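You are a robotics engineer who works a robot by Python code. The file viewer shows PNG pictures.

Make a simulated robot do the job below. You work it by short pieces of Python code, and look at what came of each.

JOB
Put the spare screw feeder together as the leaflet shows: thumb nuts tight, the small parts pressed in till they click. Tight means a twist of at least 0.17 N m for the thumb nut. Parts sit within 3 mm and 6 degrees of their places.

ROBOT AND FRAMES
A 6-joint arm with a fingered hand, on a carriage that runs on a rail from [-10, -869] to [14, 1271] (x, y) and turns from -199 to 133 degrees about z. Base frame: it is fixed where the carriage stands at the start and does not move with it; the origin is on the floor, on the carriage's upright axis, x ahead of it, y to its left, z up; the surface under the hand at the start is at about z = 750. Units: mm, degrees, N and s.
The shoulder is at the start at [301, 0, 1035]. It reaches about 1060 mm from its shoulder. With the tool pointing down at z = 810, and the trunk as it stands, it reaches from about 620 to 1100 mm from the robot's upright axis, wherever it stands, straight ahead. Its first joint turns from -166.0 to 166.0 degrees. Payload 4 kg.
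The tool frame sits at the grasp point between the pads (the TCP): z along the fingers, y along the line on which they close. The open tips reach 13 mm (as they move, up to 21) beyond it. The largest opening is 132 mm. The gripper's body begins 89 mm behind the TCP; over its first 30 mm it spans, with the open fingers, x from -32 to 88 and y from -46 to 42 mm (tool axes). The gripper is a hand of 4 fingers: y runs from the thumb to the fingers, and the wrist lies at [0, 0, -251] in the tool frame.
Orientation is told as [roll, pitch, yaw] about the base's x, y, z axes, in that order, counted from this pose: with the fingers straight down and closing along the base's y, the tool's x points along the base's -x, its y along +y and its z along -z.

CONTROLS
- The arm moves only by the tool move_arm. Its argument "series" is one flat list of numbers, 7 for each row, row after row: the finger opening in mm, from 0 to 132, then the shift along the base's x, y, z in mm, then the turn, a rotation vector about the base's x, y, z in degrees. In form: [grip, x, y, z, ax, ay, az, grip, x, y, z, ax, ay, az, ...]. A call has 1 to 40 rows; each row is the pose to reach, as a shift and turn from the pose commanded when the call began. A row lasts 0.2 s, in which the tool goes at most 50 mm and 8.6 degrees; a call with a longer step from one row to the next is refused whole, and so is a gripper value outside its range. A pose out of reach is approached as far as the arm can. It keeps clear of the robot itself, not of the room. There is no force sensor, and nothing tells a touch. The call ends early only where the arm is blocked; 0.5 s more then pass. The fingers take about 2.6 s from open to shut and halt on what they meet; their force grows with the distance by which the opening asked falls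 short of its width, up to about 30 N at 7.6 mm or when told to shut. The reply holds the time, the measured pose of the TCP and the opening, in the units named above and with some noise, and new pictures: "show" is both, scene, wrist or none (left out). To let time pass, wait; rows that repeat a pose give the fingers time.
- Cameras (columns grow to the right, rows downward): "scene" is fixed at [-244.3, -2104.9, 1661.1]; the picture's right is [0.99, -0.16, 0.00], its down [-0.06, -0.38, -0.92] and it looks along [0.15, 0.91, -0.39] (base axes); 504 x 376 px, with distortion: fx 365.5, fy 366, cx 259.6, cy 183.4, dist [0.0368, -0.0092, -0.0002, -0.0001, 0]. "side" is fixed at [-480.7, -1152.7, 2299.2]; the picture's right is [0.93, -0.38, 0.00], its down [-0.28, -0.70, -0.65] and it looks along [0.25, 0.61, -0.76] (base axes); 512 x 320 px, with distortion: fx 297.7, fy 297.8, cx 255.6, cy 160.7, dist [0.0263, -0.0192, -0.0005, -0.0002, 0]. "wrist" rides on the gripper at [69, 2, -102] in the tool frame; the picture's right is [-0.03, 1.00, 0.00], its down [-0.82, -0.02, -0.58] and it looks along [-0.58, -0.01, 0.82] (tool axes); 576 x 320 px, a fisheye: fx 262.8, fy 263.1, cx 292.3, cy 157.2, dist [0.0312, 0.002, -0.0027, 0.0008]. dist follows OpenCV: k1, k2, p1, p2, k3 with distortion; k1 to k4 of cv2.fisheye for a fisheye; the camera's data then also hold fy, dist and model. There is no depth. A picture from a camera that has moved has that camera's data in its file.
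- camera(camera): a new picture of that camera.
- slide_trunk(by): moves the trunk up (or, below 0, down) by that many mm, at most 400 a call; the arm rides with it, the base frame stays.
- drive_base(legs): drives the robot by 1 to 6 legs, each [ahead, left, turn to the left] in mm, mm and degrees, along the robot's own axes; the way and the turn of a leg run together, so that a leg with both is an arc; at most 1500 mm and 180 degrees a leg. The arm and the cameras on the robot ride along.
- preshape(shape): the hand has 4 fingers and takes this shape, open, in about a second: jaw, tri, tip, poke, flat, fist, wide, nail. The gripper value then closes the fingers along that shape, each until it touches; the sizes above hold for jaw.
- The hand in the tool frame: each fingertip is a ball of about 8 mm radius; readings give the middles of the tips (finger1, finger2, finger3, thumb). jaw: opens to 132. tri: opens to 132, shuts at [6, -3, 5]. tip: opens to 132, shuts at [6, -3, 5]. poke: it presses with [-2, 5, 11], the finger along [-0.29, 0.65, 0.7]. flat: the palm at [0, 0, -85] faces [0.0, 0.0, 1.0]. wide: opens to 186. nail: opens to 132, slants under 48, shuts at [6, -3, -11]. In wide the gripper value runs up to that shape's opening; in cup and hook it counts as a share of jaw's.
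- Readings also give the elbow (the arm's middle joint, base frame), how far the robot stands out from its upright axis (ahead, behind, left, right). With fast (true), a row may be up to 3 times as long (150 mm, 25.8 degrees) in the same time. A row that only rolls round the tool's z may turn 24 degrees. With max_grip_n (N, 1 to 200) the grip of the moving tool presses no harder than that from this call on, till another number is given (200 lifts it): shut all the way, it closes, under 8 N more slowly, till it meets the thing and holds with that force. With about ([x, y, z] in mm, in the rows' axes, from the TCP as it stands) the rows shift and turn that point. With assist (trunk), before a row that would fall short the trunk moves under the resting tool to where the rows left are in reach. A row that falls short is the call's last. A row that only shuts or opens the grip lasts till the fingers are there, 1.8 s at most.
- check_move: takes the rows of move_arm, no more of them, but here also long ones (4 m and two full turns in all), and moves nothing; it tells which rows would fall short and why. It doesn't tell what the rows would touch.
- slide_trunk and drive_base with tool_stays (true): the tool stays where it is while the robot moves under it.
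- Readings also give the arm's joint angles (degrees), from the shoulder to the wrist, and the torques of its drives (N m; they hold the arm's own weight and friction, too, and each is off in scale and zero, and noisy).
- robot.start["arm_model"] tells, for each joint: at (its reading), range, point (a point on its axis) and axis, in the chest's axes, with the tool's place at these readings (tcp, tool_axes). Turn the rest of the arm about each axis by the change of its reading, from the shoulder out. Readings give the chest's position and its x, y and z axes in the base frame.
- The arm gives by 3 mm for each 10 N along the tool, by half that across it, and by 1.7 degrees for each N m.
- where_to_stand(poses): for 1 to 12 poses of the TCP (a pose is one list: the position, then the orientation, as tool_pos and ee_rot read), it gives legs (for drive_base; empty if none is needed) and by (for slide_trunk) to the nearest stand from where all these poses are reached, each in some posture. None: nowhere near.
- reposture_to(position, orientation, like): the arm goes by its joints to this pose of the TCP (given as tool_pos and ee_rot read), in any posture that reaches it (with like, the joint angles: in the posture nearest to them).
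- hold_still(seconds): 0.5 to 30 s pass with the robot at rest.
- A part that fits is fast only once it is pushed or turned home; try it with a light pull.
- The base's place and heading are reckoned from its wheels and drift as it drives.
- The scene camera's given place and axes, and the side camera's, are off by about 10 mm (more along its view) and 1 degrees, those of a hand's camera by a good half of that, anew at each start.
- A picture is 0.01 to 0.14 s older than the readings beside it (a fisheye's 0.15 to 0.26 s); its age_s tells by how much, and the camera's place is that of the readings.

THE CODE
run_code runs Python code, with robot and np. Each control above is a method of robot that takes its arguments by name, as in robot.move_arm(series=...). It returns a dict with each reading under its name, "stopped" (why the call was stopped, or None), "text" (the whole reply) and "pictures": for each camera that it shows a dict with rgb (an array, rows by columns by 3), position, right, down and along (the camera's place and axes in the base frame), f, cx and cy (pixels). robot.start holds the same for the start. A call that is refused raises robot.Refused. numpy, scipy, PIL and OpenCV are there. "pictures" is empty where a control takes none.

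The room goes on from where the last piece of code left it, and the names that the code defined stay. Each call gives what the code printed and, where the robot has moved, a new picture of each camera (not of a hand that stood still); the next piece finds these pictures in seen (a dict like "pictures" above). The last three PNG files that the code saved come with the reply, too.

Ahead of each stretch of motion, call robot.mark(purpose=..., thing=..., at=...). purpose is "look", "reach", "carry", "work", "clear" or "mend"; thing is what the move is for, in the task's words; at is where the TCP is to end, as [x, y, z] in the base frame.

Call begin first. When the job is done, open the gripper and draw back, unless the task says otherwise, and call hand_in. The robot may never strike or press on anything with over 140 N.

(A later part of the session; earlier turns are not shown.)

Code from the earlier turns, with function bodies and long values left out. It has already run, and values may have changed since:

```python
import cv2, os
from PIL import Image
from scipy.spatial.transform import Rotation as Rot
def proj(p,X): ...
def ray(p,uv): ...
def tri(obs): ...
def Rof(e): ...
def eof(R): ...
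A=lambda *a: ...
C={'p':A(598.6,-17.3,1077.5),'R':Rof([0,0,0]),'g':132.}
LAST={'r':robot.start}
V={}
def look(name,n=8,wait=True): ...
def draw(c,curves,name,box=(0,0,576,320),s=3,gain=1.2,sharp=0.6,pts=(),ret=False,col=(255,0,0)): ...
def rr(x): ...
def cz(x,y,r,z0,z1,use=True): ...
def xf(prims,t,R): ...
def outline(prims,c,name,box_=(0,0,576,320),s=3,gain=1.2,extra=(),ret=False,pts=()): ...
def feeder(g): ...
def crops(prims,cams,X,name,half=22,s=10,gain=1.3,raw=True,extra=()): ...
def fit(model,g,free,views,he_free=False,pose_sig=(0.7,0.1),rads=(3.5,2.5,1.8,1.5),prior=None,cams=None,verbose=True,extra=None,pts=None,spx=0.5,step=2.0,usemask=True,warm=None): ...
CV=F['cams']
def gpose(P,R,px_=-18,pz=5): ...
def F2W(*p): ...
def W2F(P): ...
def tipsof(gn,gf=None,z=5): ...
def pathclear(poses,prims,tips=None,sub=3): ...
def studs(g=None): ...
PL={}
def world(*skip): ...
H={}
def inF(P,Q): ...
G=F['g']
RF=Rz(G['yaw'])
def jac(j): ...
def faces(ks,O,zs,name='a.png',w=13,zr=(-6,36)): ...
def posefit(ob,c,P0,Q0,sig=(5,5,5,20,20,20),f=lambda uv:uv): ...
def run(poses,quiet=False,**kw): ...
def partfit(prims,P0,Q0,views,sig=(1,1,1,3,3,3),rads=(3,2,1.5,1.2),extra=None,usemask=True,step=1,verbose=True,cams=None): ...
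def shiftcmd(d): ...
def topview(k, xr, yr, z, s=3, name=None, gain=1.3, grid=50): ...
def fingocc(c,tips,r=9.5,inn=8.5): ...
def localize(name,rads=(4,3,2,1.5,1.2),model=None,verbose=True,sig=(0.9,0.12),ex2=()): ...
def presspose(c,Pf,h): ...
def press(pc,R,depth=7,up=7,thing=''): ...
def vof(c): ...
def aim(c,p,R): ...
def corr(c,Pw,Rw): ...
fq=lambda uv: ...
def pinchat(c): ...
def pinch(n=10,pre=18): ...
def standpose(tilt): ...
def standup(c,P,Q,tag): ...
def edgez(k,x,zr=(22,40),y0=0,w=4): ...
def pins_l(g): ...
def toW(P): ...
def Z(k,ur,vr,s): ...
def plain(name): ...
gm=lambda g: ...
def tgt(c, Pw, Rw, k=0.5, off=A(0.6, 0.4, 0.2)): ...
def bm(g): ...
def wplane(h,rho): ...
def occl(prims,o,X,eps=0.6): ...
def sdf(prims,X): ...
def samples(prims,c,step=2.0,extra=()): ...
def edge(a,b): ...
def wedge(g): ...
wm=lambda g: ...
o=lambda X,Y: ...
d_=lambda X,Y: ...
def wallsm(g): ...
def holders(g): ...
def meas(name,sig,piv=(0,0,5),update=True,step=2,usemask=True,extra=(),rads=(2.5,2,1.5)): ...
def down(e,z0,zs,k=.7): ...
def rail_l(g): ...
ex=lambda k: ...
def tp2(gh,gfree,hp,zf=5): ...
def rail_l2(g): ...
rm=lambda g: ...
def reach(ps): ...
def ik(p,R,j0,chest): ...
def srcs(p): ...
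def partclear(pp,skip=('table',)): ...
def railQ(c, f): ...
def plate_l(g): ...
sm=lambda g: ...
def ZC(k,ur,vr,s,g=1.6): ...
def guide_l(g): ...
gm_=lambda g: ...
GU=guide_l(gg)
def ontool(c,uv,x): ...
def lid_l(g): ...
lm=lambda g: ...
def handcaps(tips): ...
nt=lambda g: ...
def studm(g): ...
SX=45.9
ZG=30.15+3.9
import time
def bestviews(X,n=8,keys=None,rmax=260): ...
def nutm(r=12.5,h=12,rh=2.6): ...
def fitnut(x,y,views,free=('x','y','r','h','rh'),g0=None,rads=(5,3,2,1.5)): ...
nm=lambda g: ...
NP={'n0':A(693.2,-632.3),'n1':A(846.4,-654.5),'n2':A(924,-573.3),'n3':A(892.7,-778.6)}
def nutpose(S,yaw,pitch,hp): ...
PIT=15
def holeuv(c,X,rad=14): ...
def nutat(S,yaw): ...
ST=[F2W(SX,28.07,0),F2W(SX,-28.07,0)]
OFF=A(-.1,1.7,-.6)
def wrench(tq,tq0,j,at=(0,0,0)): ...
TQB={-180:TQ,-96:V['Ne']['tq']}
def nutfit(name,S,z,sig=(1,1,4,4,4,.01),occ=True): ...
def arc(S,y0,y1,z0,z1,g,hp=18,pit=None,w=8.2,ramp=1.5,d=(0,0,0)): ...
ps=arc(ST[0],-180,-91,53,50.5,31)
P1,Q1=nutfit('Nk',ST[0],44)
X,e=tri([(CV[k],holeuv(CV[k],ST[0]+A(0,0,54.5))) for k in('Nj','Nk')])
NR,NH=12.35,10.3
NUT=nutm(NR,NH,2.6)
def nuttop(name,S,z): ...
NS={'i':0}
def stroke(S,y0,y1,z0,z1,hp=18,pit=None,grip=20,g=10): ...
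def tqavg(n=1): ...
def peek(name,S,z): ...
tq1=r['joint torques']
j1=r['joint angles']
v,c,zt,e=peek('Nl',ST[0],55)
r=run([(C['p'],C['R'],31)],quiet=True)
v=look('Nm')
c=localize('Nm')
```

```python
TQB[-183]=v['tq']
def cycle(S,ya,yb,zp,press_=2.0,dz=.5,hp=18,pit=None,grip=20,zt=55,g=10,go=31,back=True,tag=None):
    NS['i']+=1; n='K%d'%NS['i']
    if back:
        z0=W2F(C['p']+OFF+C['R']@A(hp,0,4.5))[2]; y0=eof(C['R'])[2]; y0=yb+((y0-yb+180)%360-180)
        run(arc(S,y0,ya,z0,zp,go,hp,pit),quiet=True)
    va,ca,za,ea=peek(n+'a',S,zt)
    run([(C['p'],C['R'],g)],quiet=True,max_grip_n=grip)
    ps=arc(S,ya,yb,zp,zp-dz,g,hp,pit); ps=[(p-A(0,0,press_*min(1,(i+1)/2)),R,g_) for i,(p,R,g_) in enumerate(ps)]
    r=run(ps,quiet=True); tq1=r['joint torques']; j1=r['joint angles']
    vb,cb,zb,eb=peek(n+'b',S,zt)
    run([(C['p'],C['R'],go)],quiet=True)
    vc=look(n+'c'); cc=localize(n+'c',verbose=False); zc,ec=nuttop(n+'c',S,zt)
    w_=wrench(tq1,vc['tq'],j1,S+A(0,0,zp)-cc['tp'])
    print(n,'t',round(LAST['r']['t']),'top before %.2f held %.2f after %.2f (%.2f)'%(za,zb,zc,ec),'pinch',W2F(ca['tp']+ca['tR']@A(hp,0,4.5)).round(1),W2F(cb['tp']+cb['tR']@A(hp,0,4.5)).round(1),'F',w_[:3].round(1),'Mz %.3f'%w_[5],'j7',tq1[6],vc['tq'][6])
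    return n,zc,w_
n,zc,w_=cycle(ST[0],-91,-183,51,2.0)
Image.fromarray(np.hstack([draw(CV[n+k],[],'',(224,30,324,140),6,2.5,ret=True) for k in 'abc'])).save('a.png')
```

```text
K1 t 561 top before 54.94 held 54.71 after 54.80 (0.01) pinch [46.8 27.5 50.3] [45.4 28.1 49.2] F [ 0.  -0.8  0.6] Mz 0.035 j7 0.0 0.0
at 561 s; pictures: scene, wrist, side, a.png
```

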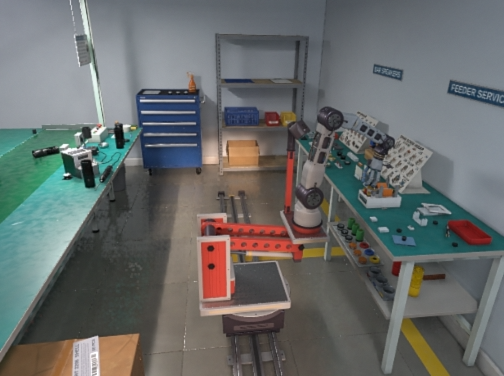

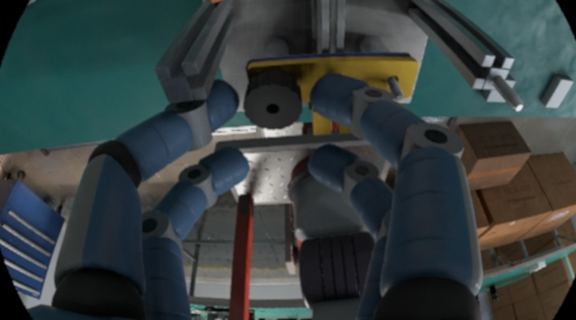

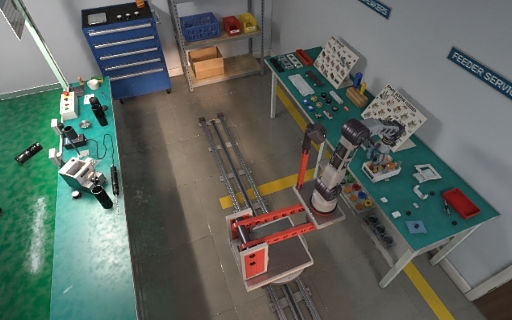

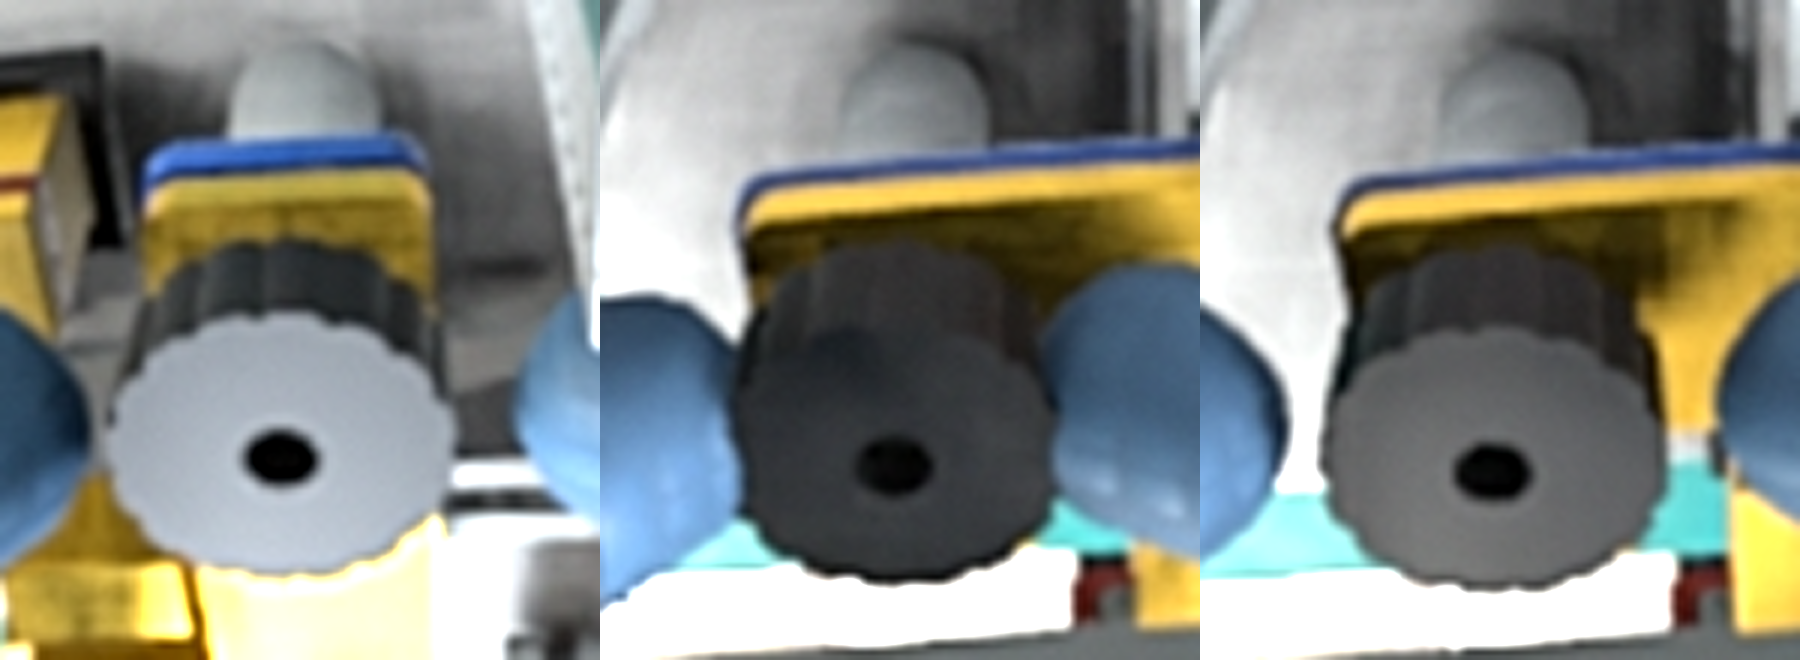

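```python
t0=time.time()
for i in range(3):
    n,zc,w_=cycle(ST[0],-90,-184,50.3,1.0,dz=.2)
    if abs(w_[5])>.12: break
print(time.time()-t0)
Image.fromarray(np.hstack([draw(CV[n+k],[],'',(224,30,324,140),6,2.5,ret=True) for k in 'abc'])).save('a.png')
```

```text
K2 t 571 top before 55.05 held 54.09 after 53.71 (0.43) pinch [45.7 27.2 50.2] [46.5 28.4 49.4] F [ 0.2 -3.1  0.4] Mz 0.075 j7 0.02 0.0
K3 t 580 top before 55.62 held 53.88 after 54.50 (0.04) pinch [46.7 27.4 50.7] [46.7 27.8 49.8] F [ 1.7  1.6 -0.4] Mz 0.011 j7 0.05 0.0
K4 t 589 top before 55.03 held 54.04 after 54.37 (0.04) pinch [46.3 28.  51.7] [45.2 28.6 49.2] F [-0.3  1.   0. ] Mz 0.025 j7 0.03 0.0
106.33482837677002
at 589 s; pictures: scene, wrist, side, a.png
```

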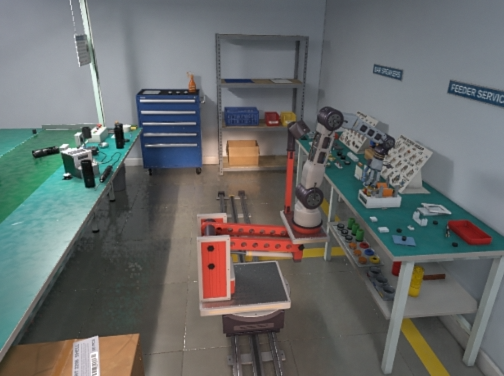

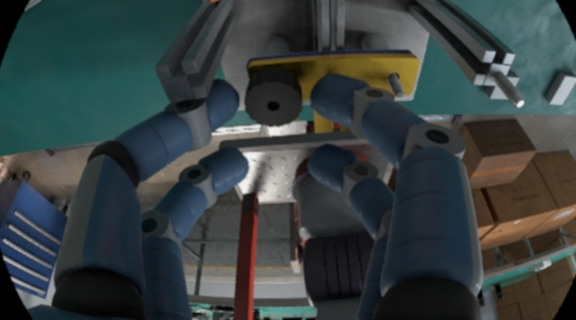

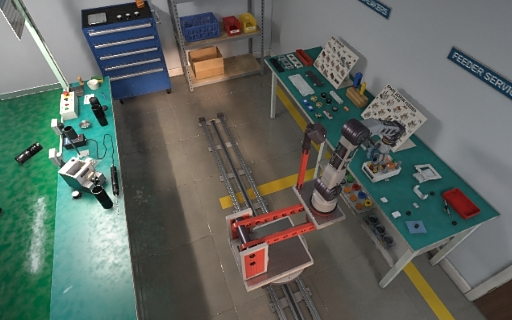

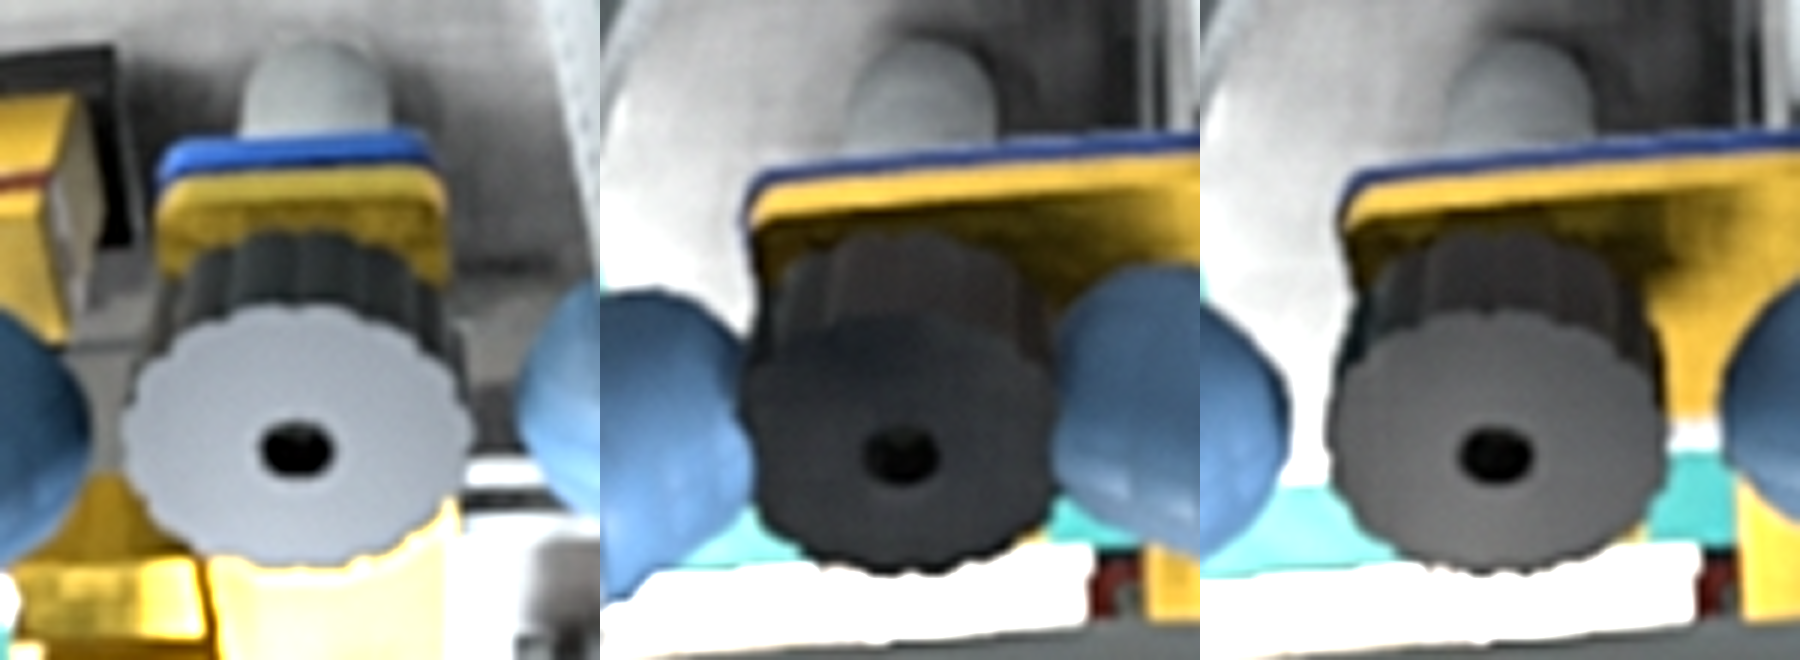

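```python
X0=A(846,-655,762); obs=[(CV[k],holeuv(CV[k],X0,rad=16)) for k in('Ga','Gb','Gc','Na','Nb')]
print(tri(obs)); print([ (k,ray(*o).round(2)) for k,o in zip(('Ga','Gb','Gc','Na','Nb'),obs)])
X0=A(693.2,-632.3,761); ks=['Xb','Xc','Ud','Ue','Uf','Ug','Uh']; obs=[(CV[k],holeuv(CV[k],X0,rad=6)) for k in ks]; print(tri(obs)); print([ (k,ray(*o).round(2)) for k,o in zip(ks,obs)])
row=[]
for k,X in(('Nk',X0),('Nd',X0),('Xb',X0),('Rm',A(924,-573,758)),('Y2a',A(924,-573,758)),('Gd',A(924,-573,758))):
    u,w=np.round(proj(CV[k],X)).astype(int); row.append(draw(CV[k],[],'',(u-16,w-16,u+16,w+16),10,1.8,ret=True,sharp=1))
Image.fromarray(np.hstack(row)).save('a.png')
Image.fromarray(np.hstack([Z('L3',(140,176),(178,200),24),Z('L3',(140,176),(75,97),24)])).save('b.png')
```

```text
(array([ 845.31, -656.09,  764.02]), [array([-0.5,  0.8]), array([0.2, 0.8]), array([0.4, 0.8]), array([-2. , -0.8]), array([-0.5,  0.7])])
[('Ga', array([ 0.31,  0.3 , -0.9 ])), ('Gb', array([ 0.38,  0.35, -0.86])), ('Gc', array([ 0.38,  0.35, -0.86])), ('Na', array([-0.4 , -0.39, -0.83])), ('Nb', array([-0.46, -0.43, -0.77]))]
(array([ 695.  , -614.27,  763.81]), [array([10.4, -1.2]), array([10.8, -1.3]), array([2.6, 0.6]), array([2.1, 1.3]), array([2.4, 1.5]), array([2.6, 1.7]), array([2.1, 1.3])])
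[('Xb', array([ 0.01, -0.81, -0.59])), ('Xc', array([ 0.01, -0.81, -0.59])), ('Ud', array([-0.1 , -0.79, -0.61])), ('Ue', array([-0.1 , -0.79, -0.6 ])), ('Uf', array([-0.1 , -0.8 , -0.59])), ('Ug', array([-0.1 , -0.82, -0.57])), ('Uh', array([-0.07, -0.76, -0.65]))]
Traceback (most recent call last):
  File "code219", line 7, in <module>
    Image.fromarray(np.hstack(row)).save('a.png')
                    ~~~~~~~~~^^^^^
ValueError: all the input array dimensions except for the concatenation axis must match exactly, but along dimension 0, the array at index 0 has size 320 and the array at index 3 has size 300
at 589 s; pictures: none, as the robot has not moved
```

```python
def crop_(k,X,h=16,s=10,gain=1.8):
    cc=CV[k]; u,w=np.round(proj(cc,A(X))).astype(int); u=int(np.clip(u,h,576-h)); w=int(np.clip(w,h,320-h))
    im=draw(cc,[],'',(u-h,w-h,u+h,w+h),s,gain,ret=True,sharp=1); cv2.putText(im,k,(3,14),0,.5,(255,255,0),1); return im
# lowest-angle views of each nut
out=[]
for n_,xy in NP.items():
    X=A(*xy,758)
    for k,cc in CV.items():
        d=X-cc['position']; L=np.linalg.norm(d); uv=proj(cc,X)
        if d@cc['along']>0 and 12<uv[0]<564 and 12<uv[1]<308 and np.hypot(uv[0]-292,uv[1]-157)<290:
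            m=np.asarray(cc['rgb'])[int(uv[1])-1:int(uv[1])+2,int(uv[0])-1:int(uv[0])+2].mean((0,1))
            if m[2]-m[0]<14 and m[1]-m[0]<14 and m.mean()<90: out.append((round(np.degrees(np.arcsin(-d[2]/L))),round(L),n_,k))
out.sort(); print(out[:40])
sel=out[:6]+[o for o in out if o[1]<300][:6]
Image.fromarray(np.vstack([np.hstack([crop_(o[3],A(*NP[o[2]],758)) for o in sel[i:i+6]]) for i in(0,6)])).save('a.png')
Image.fromarray(np.hstack([Z('L3',(148,176),(168,190),24),Z('L3',(148,176),(76,98),24)])).save('b.png')
```

```text
[(12, 580, 'n2', 'Ye'), (12, 580, 'n2', 'Yf'), (12, 580, 'n2', 'Yp'), (12, 581, 'n2', 'Yq'), (14, 701, 'n1', 'Wa'), (15, 628, 'n3', 'Y1m'), (15, 633, 'n3', 'Y1s'), (15, 634, 'n3', 'Y1r'), (15, 638, 'n3', 'Y1q'), (15, 642, 'n3', 'Ym'), (15, 642, 'n3', 'Yn'), (16, 595, 'n3', 'Yb'), (16, 616, 'n2', 'Wa'), (16, 628, 'n3', 'Y1g'), (16, 628, 'n3', 'Y1j'), (16, 629, 'n3', 'Y1h'), (16, 629, 'n3', 'Z7'), (16, 629, 'n3', 'Z8'), (16, 630, 'n3', 'Y1f'), (16, 630, 'n3', 'Y1o'), (16, 630, 'n3', 'Y1t'), (16, 630, 'n3', 'Y1u'), (16, 630, 'n3', 'Y1v'), (16, 630, 'n3', 'Y1z'), (16, 630, 'n3', 'Z1'), (16, 630, 'n3', 'Z12'), (16, 630, 'n3', 'Z130'), (16, 630, 'n3', 'Z131'), (16, 630, 'n3', 'Z132'), (16, 630, 'n3', 'Z2'), (16, 630, 'n3', 'Z5'), (16, 630, 'n3', 'Z9'), (16, 631, 'n3', 'Y1n'), (16, 631, 'n3', 'Yu'), (16, 631, 'n3', 'Z11'), (16, 631, 'n3', 'Z15'), (16, 631, 'n3', 'Z6'), (16, 632, 'n3', 'Yt'), (16, 643, 'n3', 'Yl'), (17, 587, 'n3', 'Yk')]
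at 589 s; pictures: a.png, b.png
```

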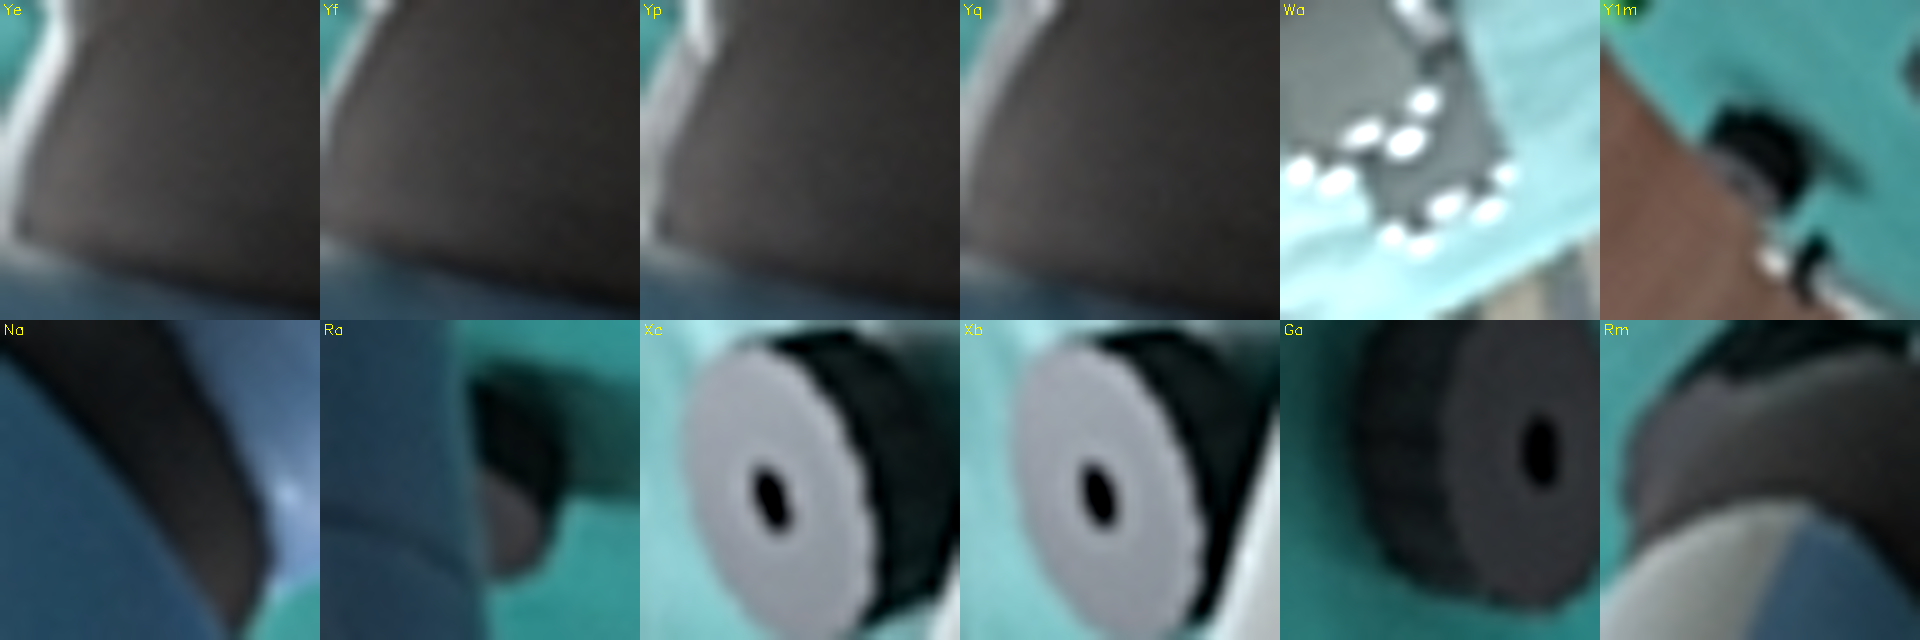

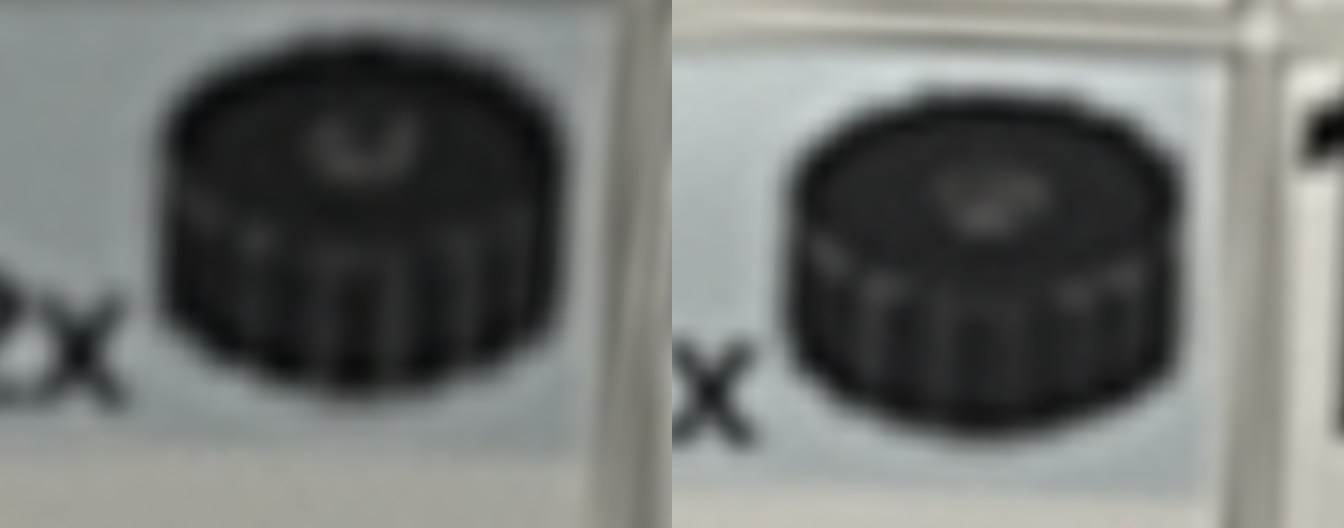

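```python
def cycle(S,ya,yb,zp,hp=18,pit=None,grip=20,zt=54,g=10,go=31,back=True,dz=.2,pic=True,opn=True):
    NS['i']+=1; n='K%d'%NS['i']; ps=[]
    if back:
        z0=W2F(C['p']+OFF+C['R']@A(hp,0,4.5))[2]; y0=eof(C['R'])[2]; y0=yb+((y0-yb+180)%360-180)
        ps=arc(S,y0,ya,z0,zp,go,hp,pit); run(ps,quiet=True,check=False)
    ps=[(C['p'],C['R'],g)]+arc(S,ya,yb,zp,zp-dz,g,hp,pit)
    r=run(ps,quiet=True,max_grip_n=grip,check=False); tq1=r['joint torques']; j1=r['joint angles']; tips=r['fingertips']
    if not opn: return r
    r=run([(C['p'],C['R'],go)],quiet=True,check=False)
    w_=wrench(tq1,r['joint torques'],j1,S+A(0,0,zp)-C['p']); zc=ec=0
    if pic:
        vc=look(n,n=5,wait=False); cc=localize(n,verbose=False,rads=(3,1.8,1.3)); zc,ec=nuttop(n,S,zt)
    print(n,'t',round(LAST['r']['t']),'top %.2f (%.2f)'%(zc,ec),'F',w_[:3].round(1),'Mz %.3f'%w_[5],'j7',tq1[6],r['joint torques'][6],'tipx',[t[0] for t in tips])
    return n,zc,w_
for i in range(6):
    n,zc,w_=cycle(ST[0],-90,-182,49.3)
    if abs(w_[5])>.12: break
Image.fromarray(np.hstack([draw(CV[k],[],'',(224,30,324,140),6,2.5,ret=True) for k in ('K4c',n)])).save('a.png')
```

```text
K5 t 597 top 53.96 (0.88) F [ 0.9 -0.5 -1. ] Mz -0.024 j7 -0.02 0.01 tipx [17.7, -17.5, -18.3, 18.2]
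K6 t 606 top 54.59 (0.07) F [-1.3 -1.1  0.2] Mz -0.097 j7 -0.08 0.04 tipx [17.6, -18.0, -18.8, 17.9]
K7 t 614 top 54.45 (0.04) F [-1.  -1.3  0.1] Mz -0.062 j7 -0.07 0.02 tipx [17.7, -17.8, -17.6, 18.5]
K8 t 622 top 54.24 (0.21) F [-0.  -1.5  0.3] Mz -0.053 j7 -0.07 0.01 tipx [18.5, -18.0, -18.3, 18.1]
K9 t 630 top 54.33 (0.38) F [-0.1  0.4  0.4] Mz 0.045 j7 0.07 0.0 tipx [18.3, -18.8, -18.4, 17.4]
K10 t 638 top 54.37 (0.25) F [-0.2 -0.   0.1] Mz -0.091 j7 -0.09 0.01 tipx [17.7, -17.5, -17.6, 18.1]
at 639 s; pictures: scene, wrist, side, a.png
```

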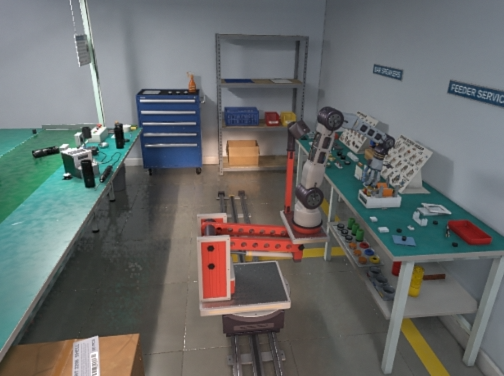

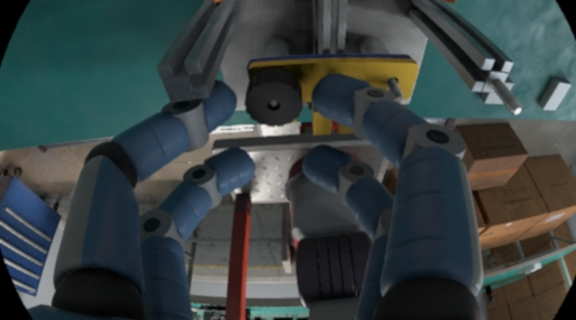

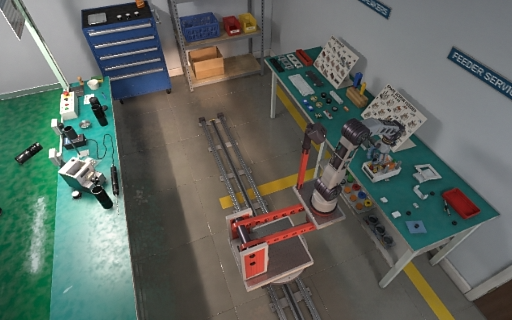

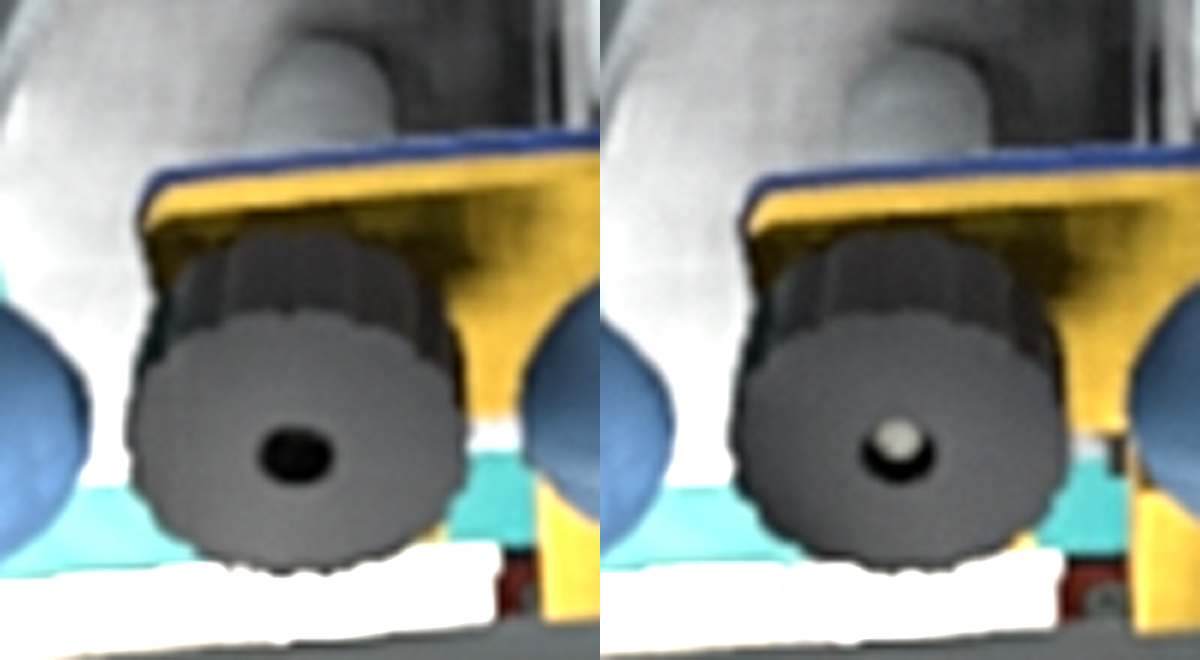

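```python
def nutz(name,S,zt,ret=False):
    c=CV[name]; m=lambda g:[cz(S[0]+g['dx'],S[1]+g['dy'],NR,G['z']+g['z']-g['h'],G['z']+g['z'])]
    f=fit(m,dict(z=zt,h=NH,dx=0,dy=0),['z'],[name],cams={name:c},rads=(3,2,1.5),step=.7,usemask=False,extra=fingocc(c,V[name]['tips']),verbose=False,prior=dict(z=2))
    return (f['g']['z'],m(f['g'])) if ret else f['g']['z']
print([round(nutz(k,ST[0],54),2) for k in('Nj','Nm','K1c','K2c','K3c','K4c','K5','K6','K7','K8','K9','K10')])
z_,m_=nutz('K10',ST[0],54,True); crops(m_,[CV['K10']],ST[0]+A(0,0,50),'a.png',half=40,s=8,gain=2.4)
```

```text
[np.float64(54.9), np.float64(54.87), np.float64(54.7), np.float64(53.65), np.float64(54.29), np.float64(54.0), np.float64(53.7), np.float64(53.68), np.float64(53.4), np.float64(53.15), np.float64(53.05), np.float64(52.85)]
at 639 s; pictures: a.png
```

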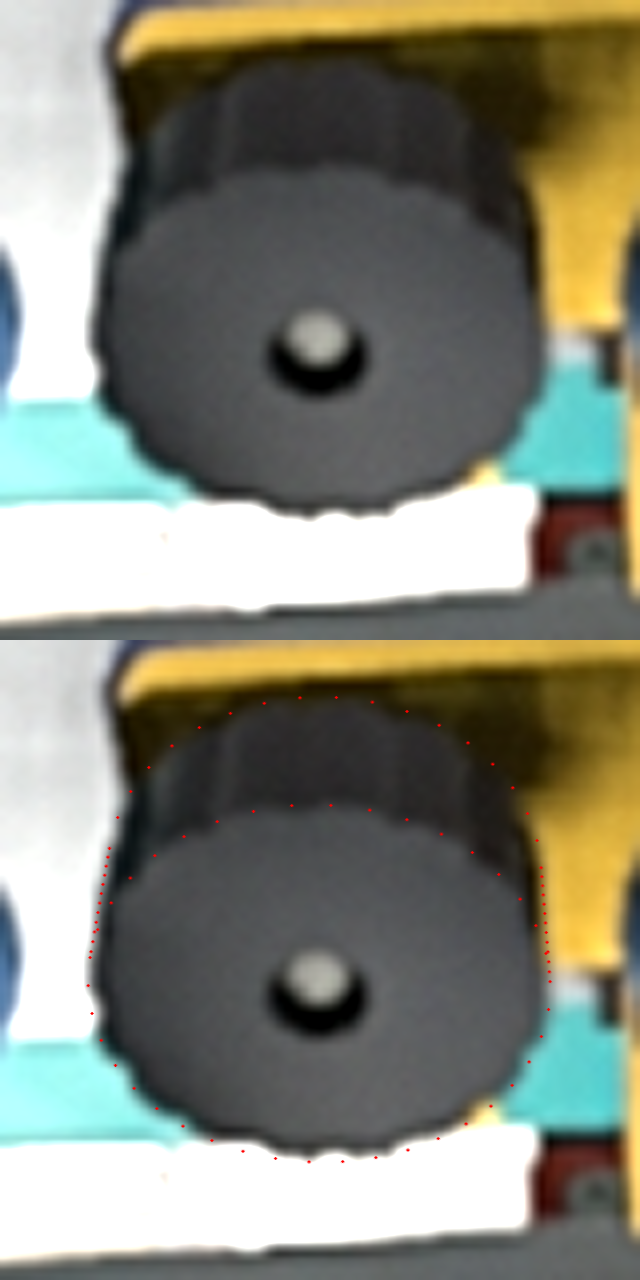

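```python
def cycle(S,ya,yb,zt,hp=18,pit=None,grip=20,g=10,go=31,back=True,dz=.2,pic=True,opn=True,below=4.6,zmin=46.6):
    NS['i']+=1; n='K%d'%NS['i']; zp=max(zt-below,zmin)
    if back:
        z0=W2F(C['p']+OFF+C['R']@A(hp,0,4.5))[2]; y0=eof(C['R'])[2]; y0=yb+((y0-yb+180)%360-180)
        run(arc(S,y0,ya,z0,zp,go,hp,pit),quiet=True,check=False)
    ps=[(C['p'],C['R'],g)]+arc(S,ya,yb,zp,zp-dz,g,hp,pit)
    r=run(ps,quiet=True,max_grip_n=grip,check=False); tq1=r['joint torques']; j1=r['joint angles']; tips=r['fingertips']; e1=Rot.from_matrix(Rof(r['ee_rot'])@C['R'].T).as_rotvec(degrees=True)
    if not opn: return r
    r=run([(C['p'],C['R'],go)],quiet=True,check=False); e2=Rot.from_matrix(Rof(r['ee_rot'])@C['R'].T).as_rotvec(degrees=True)
    w_=wrench(tq1,r['joint torques'],j1,S+A(0,0,zp)-C['p']); zc=zt-dz
    if pic:
        vc=look(n,n=5,wait=False); cc=localize(n,verbose=False,rads=(3,1.8,1.3)); zc=nutz(n,S,zt)
    print(n,'t',round(LAST['r']['t']),'top %.2f'%zc,'F',w_[:3].round(1),'Mz %.3f'%w_[5],'j7',tq1[6],r['joint torques'][6],'lag %.2f %.2f'%(e1[2],e2[2]),'tipx',[t[0] for t in tips])
    return n,zc,w_
zt=52.85
for i in range(8):
    n,zc,w_=cycle(ST[0],-90,-182,zt); zt=.5*(zt-.2)+.5*zc
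    if w_[5]>.13: break
Image.fromarray(np.hstack([draw(CV[k],[],'',(224,30,324,140),6,2.5,ret=True) for k in ('K10',n)])).save('a.png')
```

```text
K11 t 647 top 52.68 F [ 4.2 -1.6 -2.1] Mz -0.045 j7 -0.09 -0.01 lag -0.27 -0.17 tipx [18.0, -18.0, -18.2, 17.9]
K12 t 655 top 52.30 F [ 0.6 -0.3 -0.8] Mz 0.039 j7 0.04 0.0 lag -0.25 -0.24 tipx [17.9, -17.3, -18.9, 18.0]
K13 t 664 top 51.82 F [ 0.6 -2.5  0.2] Mz 0.068 j7 0.04 0.04 lag -0.35 -0.35 tipx [18.4, -17.7, -19.0, 19.0]
K14 t 673 top 51.62 F [-0.8 -3.6  0.4] Mz 0.053 j7 -0.01 0.01 lag -0.42 -0.37 tipx [18.0, -18.1, -18.4, 16.9]
K15 t 681 top 51.85 F [-0.9 -5.   0.2] Mz 0.029 j7 -0.02 0.04 lag -0.32 -0.37 tipx [17.8, -18.0, -18.1, 17.6]
K16 t 690 top 51.82 F [ 2.7 -2.6 -1.3] Mz 0.204 j7 0.2 0.05 lag 0.05 -0.25 tipx [18.1, -18.0, -18.3, 16.4]
at 690 s; pictures: scene, wrist, side, a.png
```

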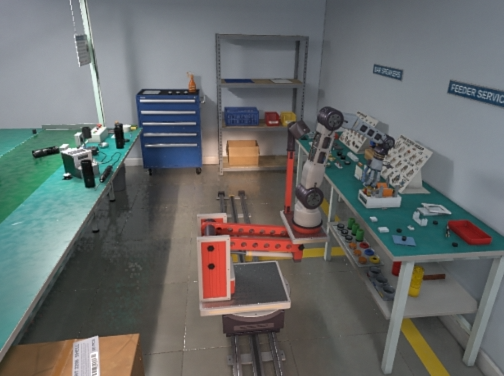

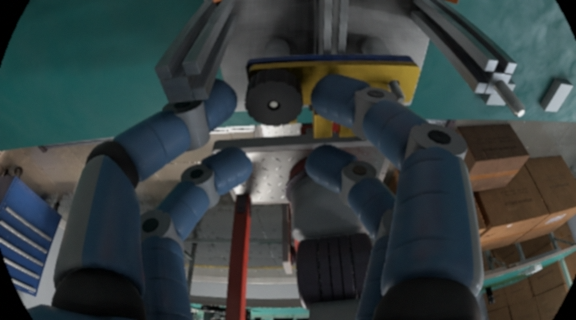

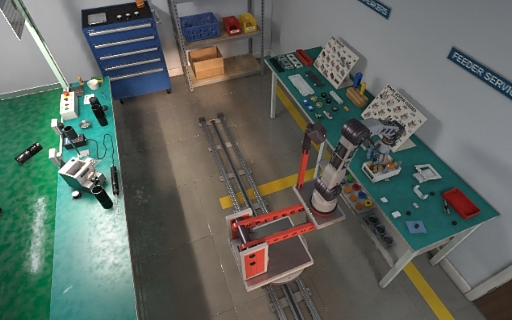

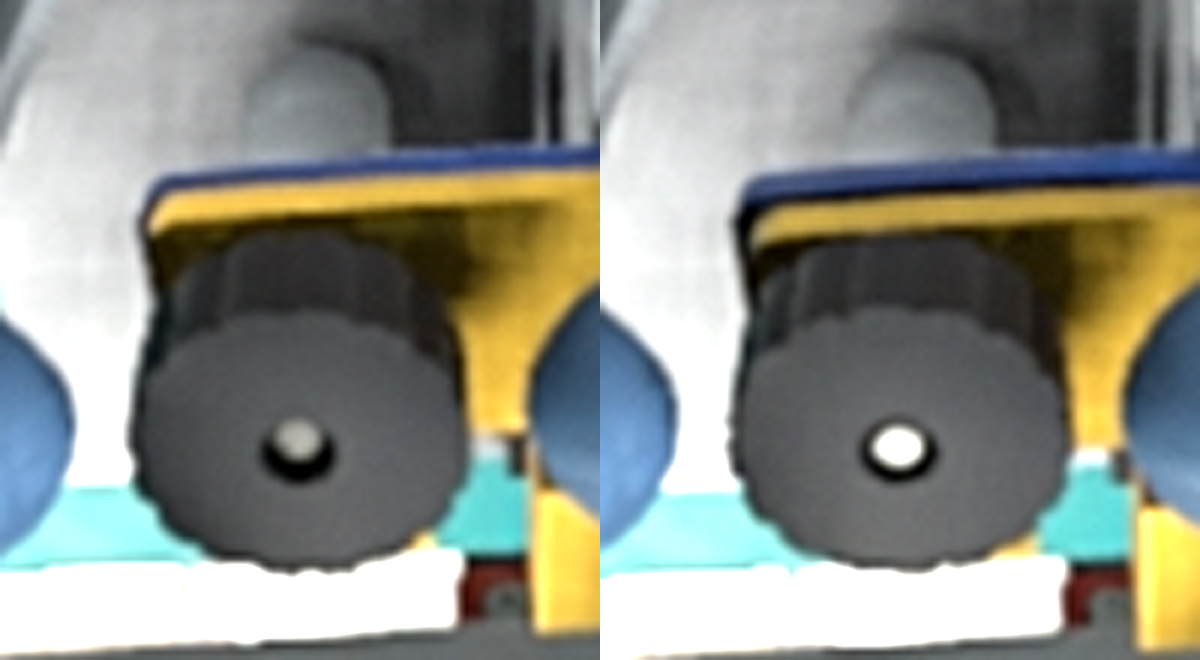

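```python
v=look('Np',n=10,wait=False); c=localize('Np')
nut0=[cz(ST[0][0],ST[0][1],NR,G['z']+41.4,G['z']+51.7)]
for k in('K4c','K10','K11','K12','K13','K14','K15','Np'):
    P1,Q1=partfit(GU,F2W(SX,0,ZG),RF,[k],sig=(1.5,1.5,1.5,2,5,2),extra=PL['studs']+nut0+fingocc(CV[k],V[k]['tips']),verbose=False); print(k,inF(P1,Q1))
b=(230,30,450,150)
Image.fromarray(np.vstack([draw(CV['K10'],[],'',b,7,1.5,ret=True),draw(c,[],'',b,7,1.5,ret=True)])).save('a.png')
Image.fromarray(np.vstack([np.hstack([draw(CV[k],[],'',(235,40,425,140),3,1.6,ret=True) for k in ks]) for ks in(('K11','K12','K13'),('K14','K15','K16'))])).save('b.png')
```

```text
Np tool-cmd [-1.03  2.29 -0.08] [-0.2  -0.1  -0.28] tool-mean [-0.74  1.32 -0.24] [-0.  0.  0.]
K4c (array([46.65, -0.46, 34.88]), array([-0.76,  0.1 ,  0.41]))
K10 (array([46.3 , -0.43, 34.53]), array([-0.31,  0.07,  0.42]))
K11 (array([45.72, -1.28, 33.17]), array([ 0.06, -2.  , -1.54]))
K12 (array([46.22, -1.16, 33.18]), array([ 1.34,  0.67, -0.86]))
K13 (array([46.16, -1.3 , 33.81]), array([ 0.34,  0.91, -0.49]))
K14 (array([46.13, -1.23, 35.39]), array([ 0.87,  0.83, -0.38]))
K15 (array([46.21, -0.31, 35.71]), array([-0.88, -0.75,  0.87]))
Np (array([46.24, -0.34, 35.91]), array([-1.22, -0.91,  0.96]))
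at 690 s; pictures: a.png, b.png
```

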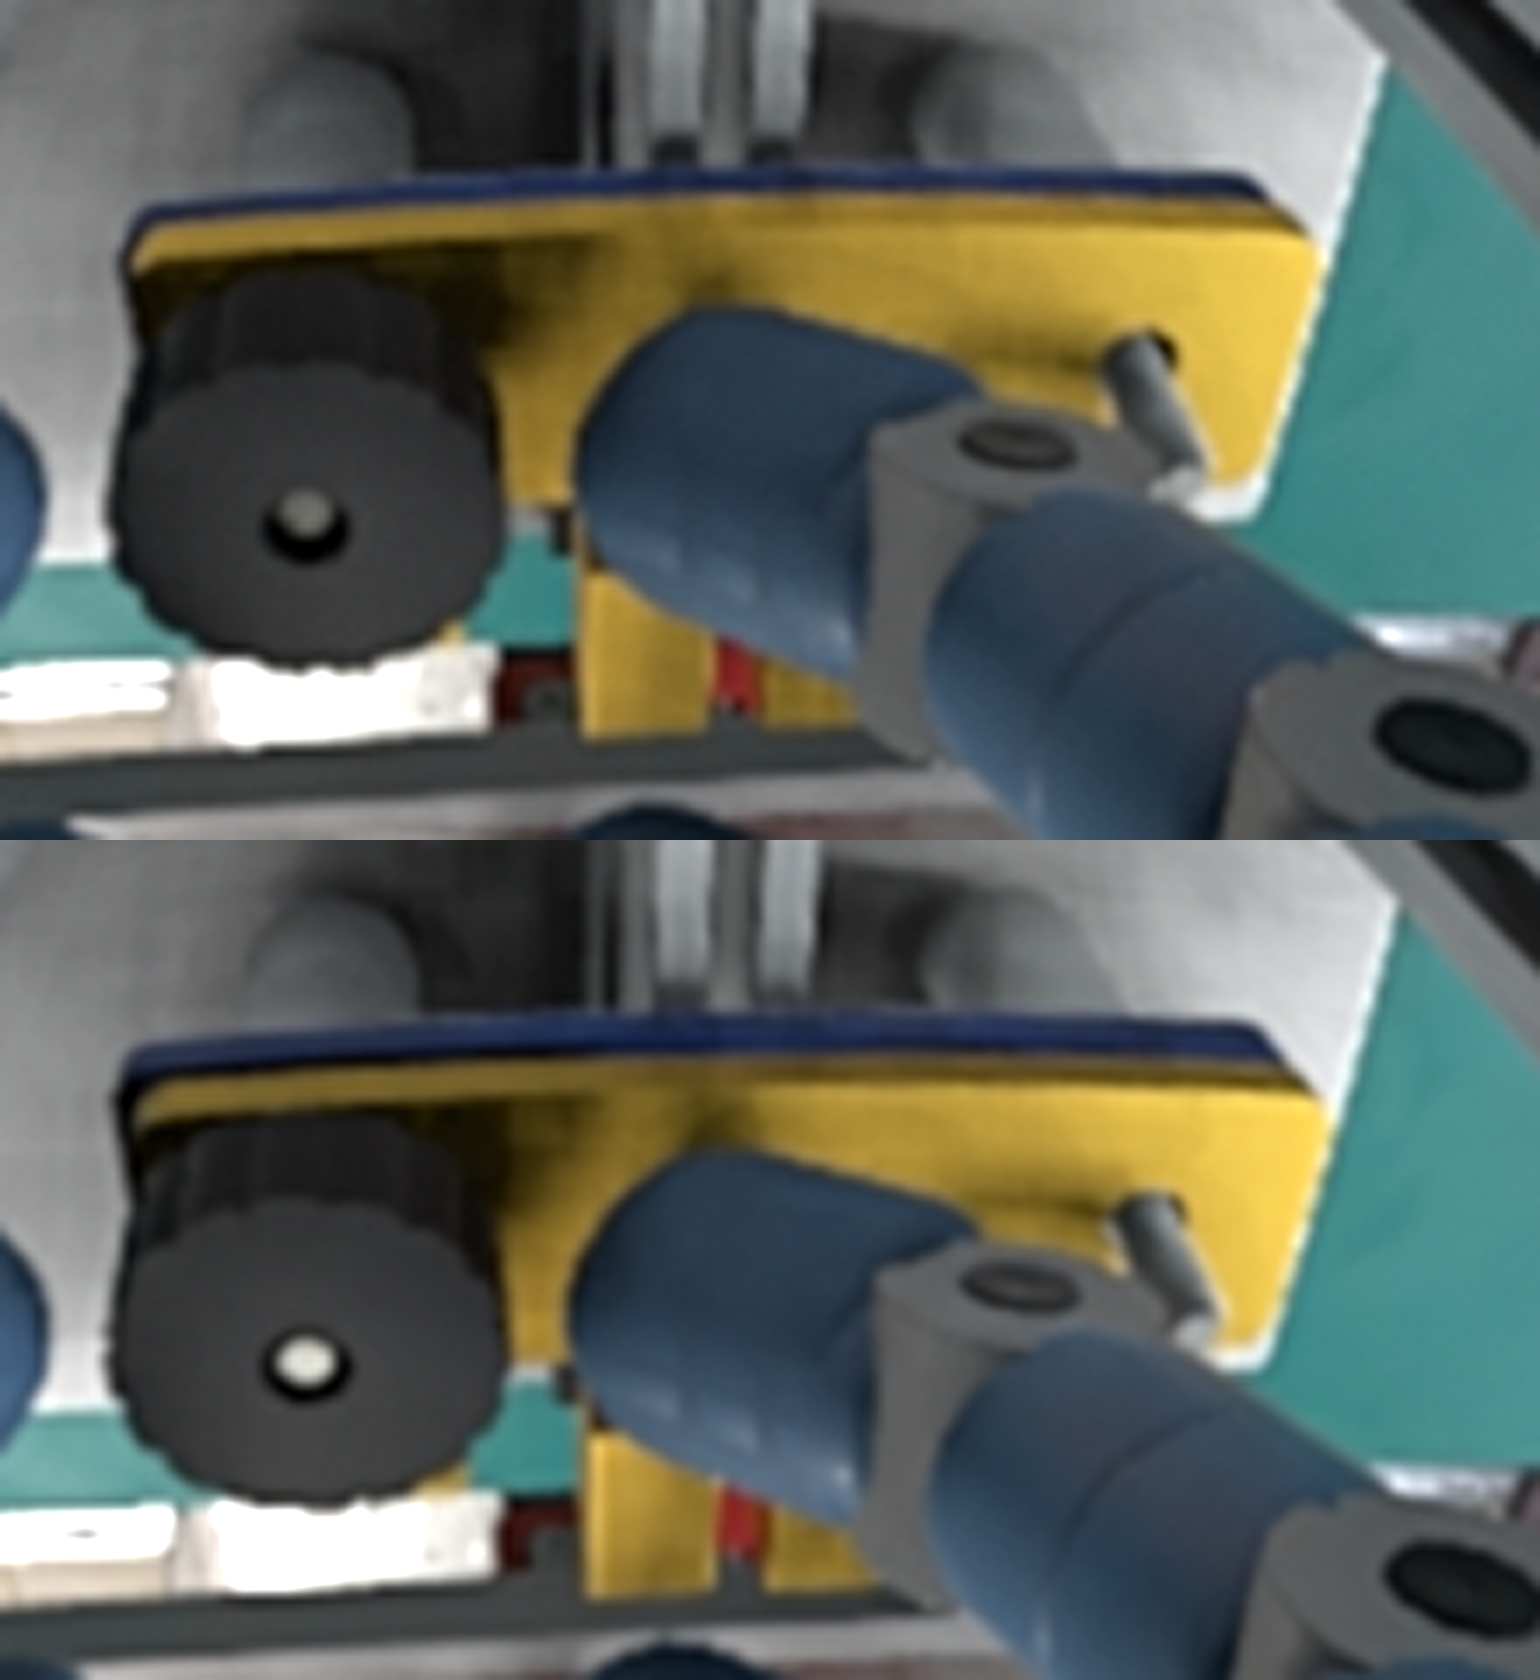

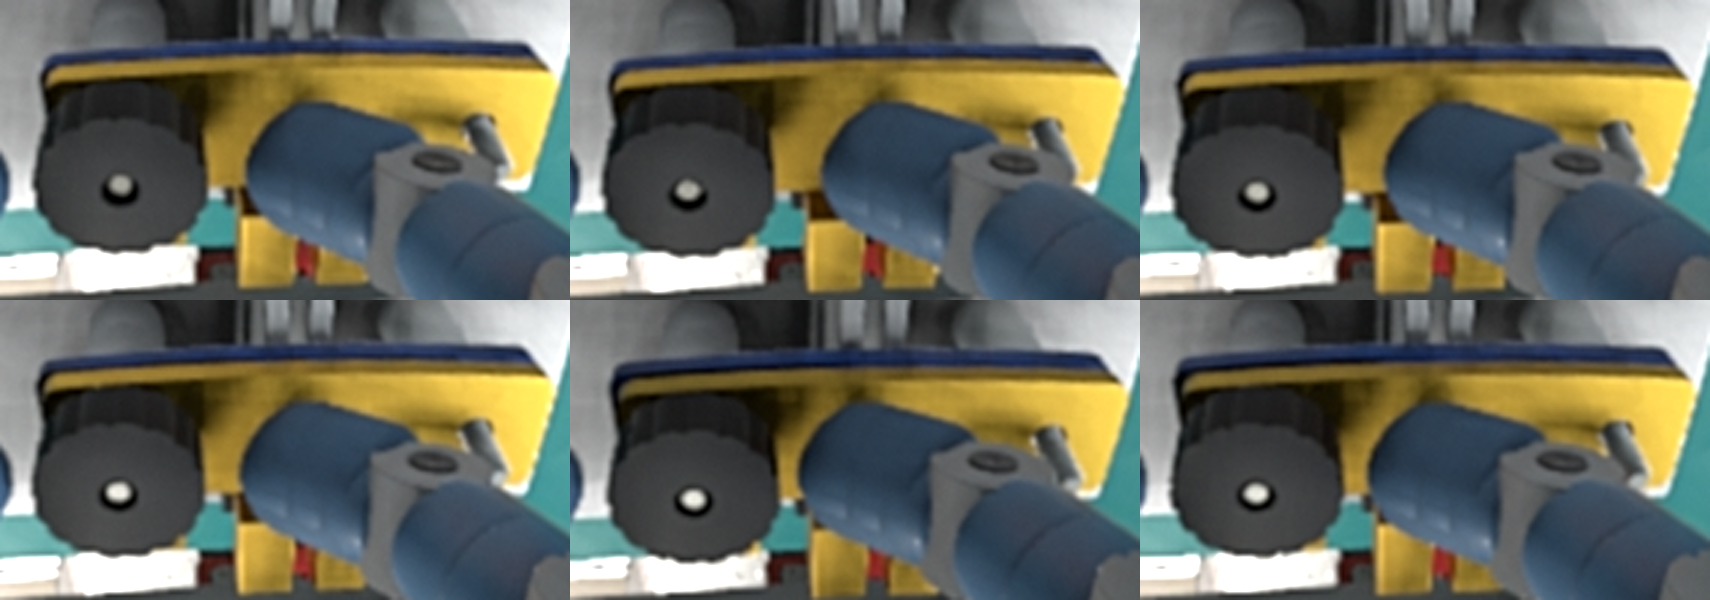

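```python
def tighten(S,ya,yb,zp,hp=18,pit=None,grip=30,step=12,goal=.33,back=True,go=31,g=8):
    if back:
        z0=W2F(C['p']+OFF+C['R']@A(hp,0,4.5))[2]; y0=eof(C['R'])[2]; y0=yb+((y0-yb+180)%360-180)
        r=run(arc(S,y0,ya,z0,zp,go,hp,pit),quiet=True,check=False)
    lag=lambda r:Rot.from_matrix(Rof(r['ee_rot'])@C['R'].T).as_rotvec(degrees=True)[2]
    r=LAST['r']; tq0=r['joint torques']; l0=lag(r)
    r=run([(C['p'],C['R'],g)],quiet=True,max_grip_n=grip,check=False); y=ya; hist=[]
    while y-step>=yb-.1:
        r=run(arc(S,y,y-step,zp,zp,g,hp,pit,ramp=1),quiet=True,check=False); y-=step
        w_=wrench(r['joint torques'],tq0,r['joint angles'],S+A(0,0,zp)-C['p']); hist.append(r['joint torques'][6]-tq0[6])
        print(y,'j7 %.2f lag-torque %.2f'%(hist[-1],(lag(r)-l0)/1.7),'F',w_[:3].round(1),'Mz %.2f'%w_[5],[t[:2] for t in r['fingertips']])
        if hist[-1]>goal: break
    return y,hist
y,hist=tighten(ST[0],-112,-172,47.2)
v=look('Nq',wait=False); c=localize('Nq'); draw(c,[],'a.png',(200,30,420,170),6,1.8)
```

```text
-124 j7 0.24 lag-torque 0.20 F [-0.   2.6 -3. ] Mz 0.22 [[17.3, 16.6], [-17.7, 3.8], [-18.1, -6.3], [17.3, -16.2]]
-136 j7 0.31 lag-torque 0.28 F [ 3.   1.6 -3. ] Mz 0.33 [[17.3, 16.6], [-17.7, 3.8], [-18.1, -6.3], [17.3, -16.2]]
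-148 j7 0.30 lag-torque 0.16 F [ 6.9  5.4 -5.7] Mz 0.31 [[17.3, 16.6], [-17.7, 3.8], [-18.1, -6.3], [17.8, -15.9]]
-160 j7 0.44 lag-torque 0.37 F [10.5  4.  -4.9] Mz 0.47 [[18.3, 15.2], [-17.7, 3.8], [-18.1, -6.3], [17.8, -15.9]]
Nq tool-cmd [ 2.99  3.63 -0.93] [ 0.01 -0.28  0.47] tool-mean [-0.56  1.05 -0.11] [-0.01  0.    0.02]
at 698 s; pictures: scene, wrist, side, a.png
```

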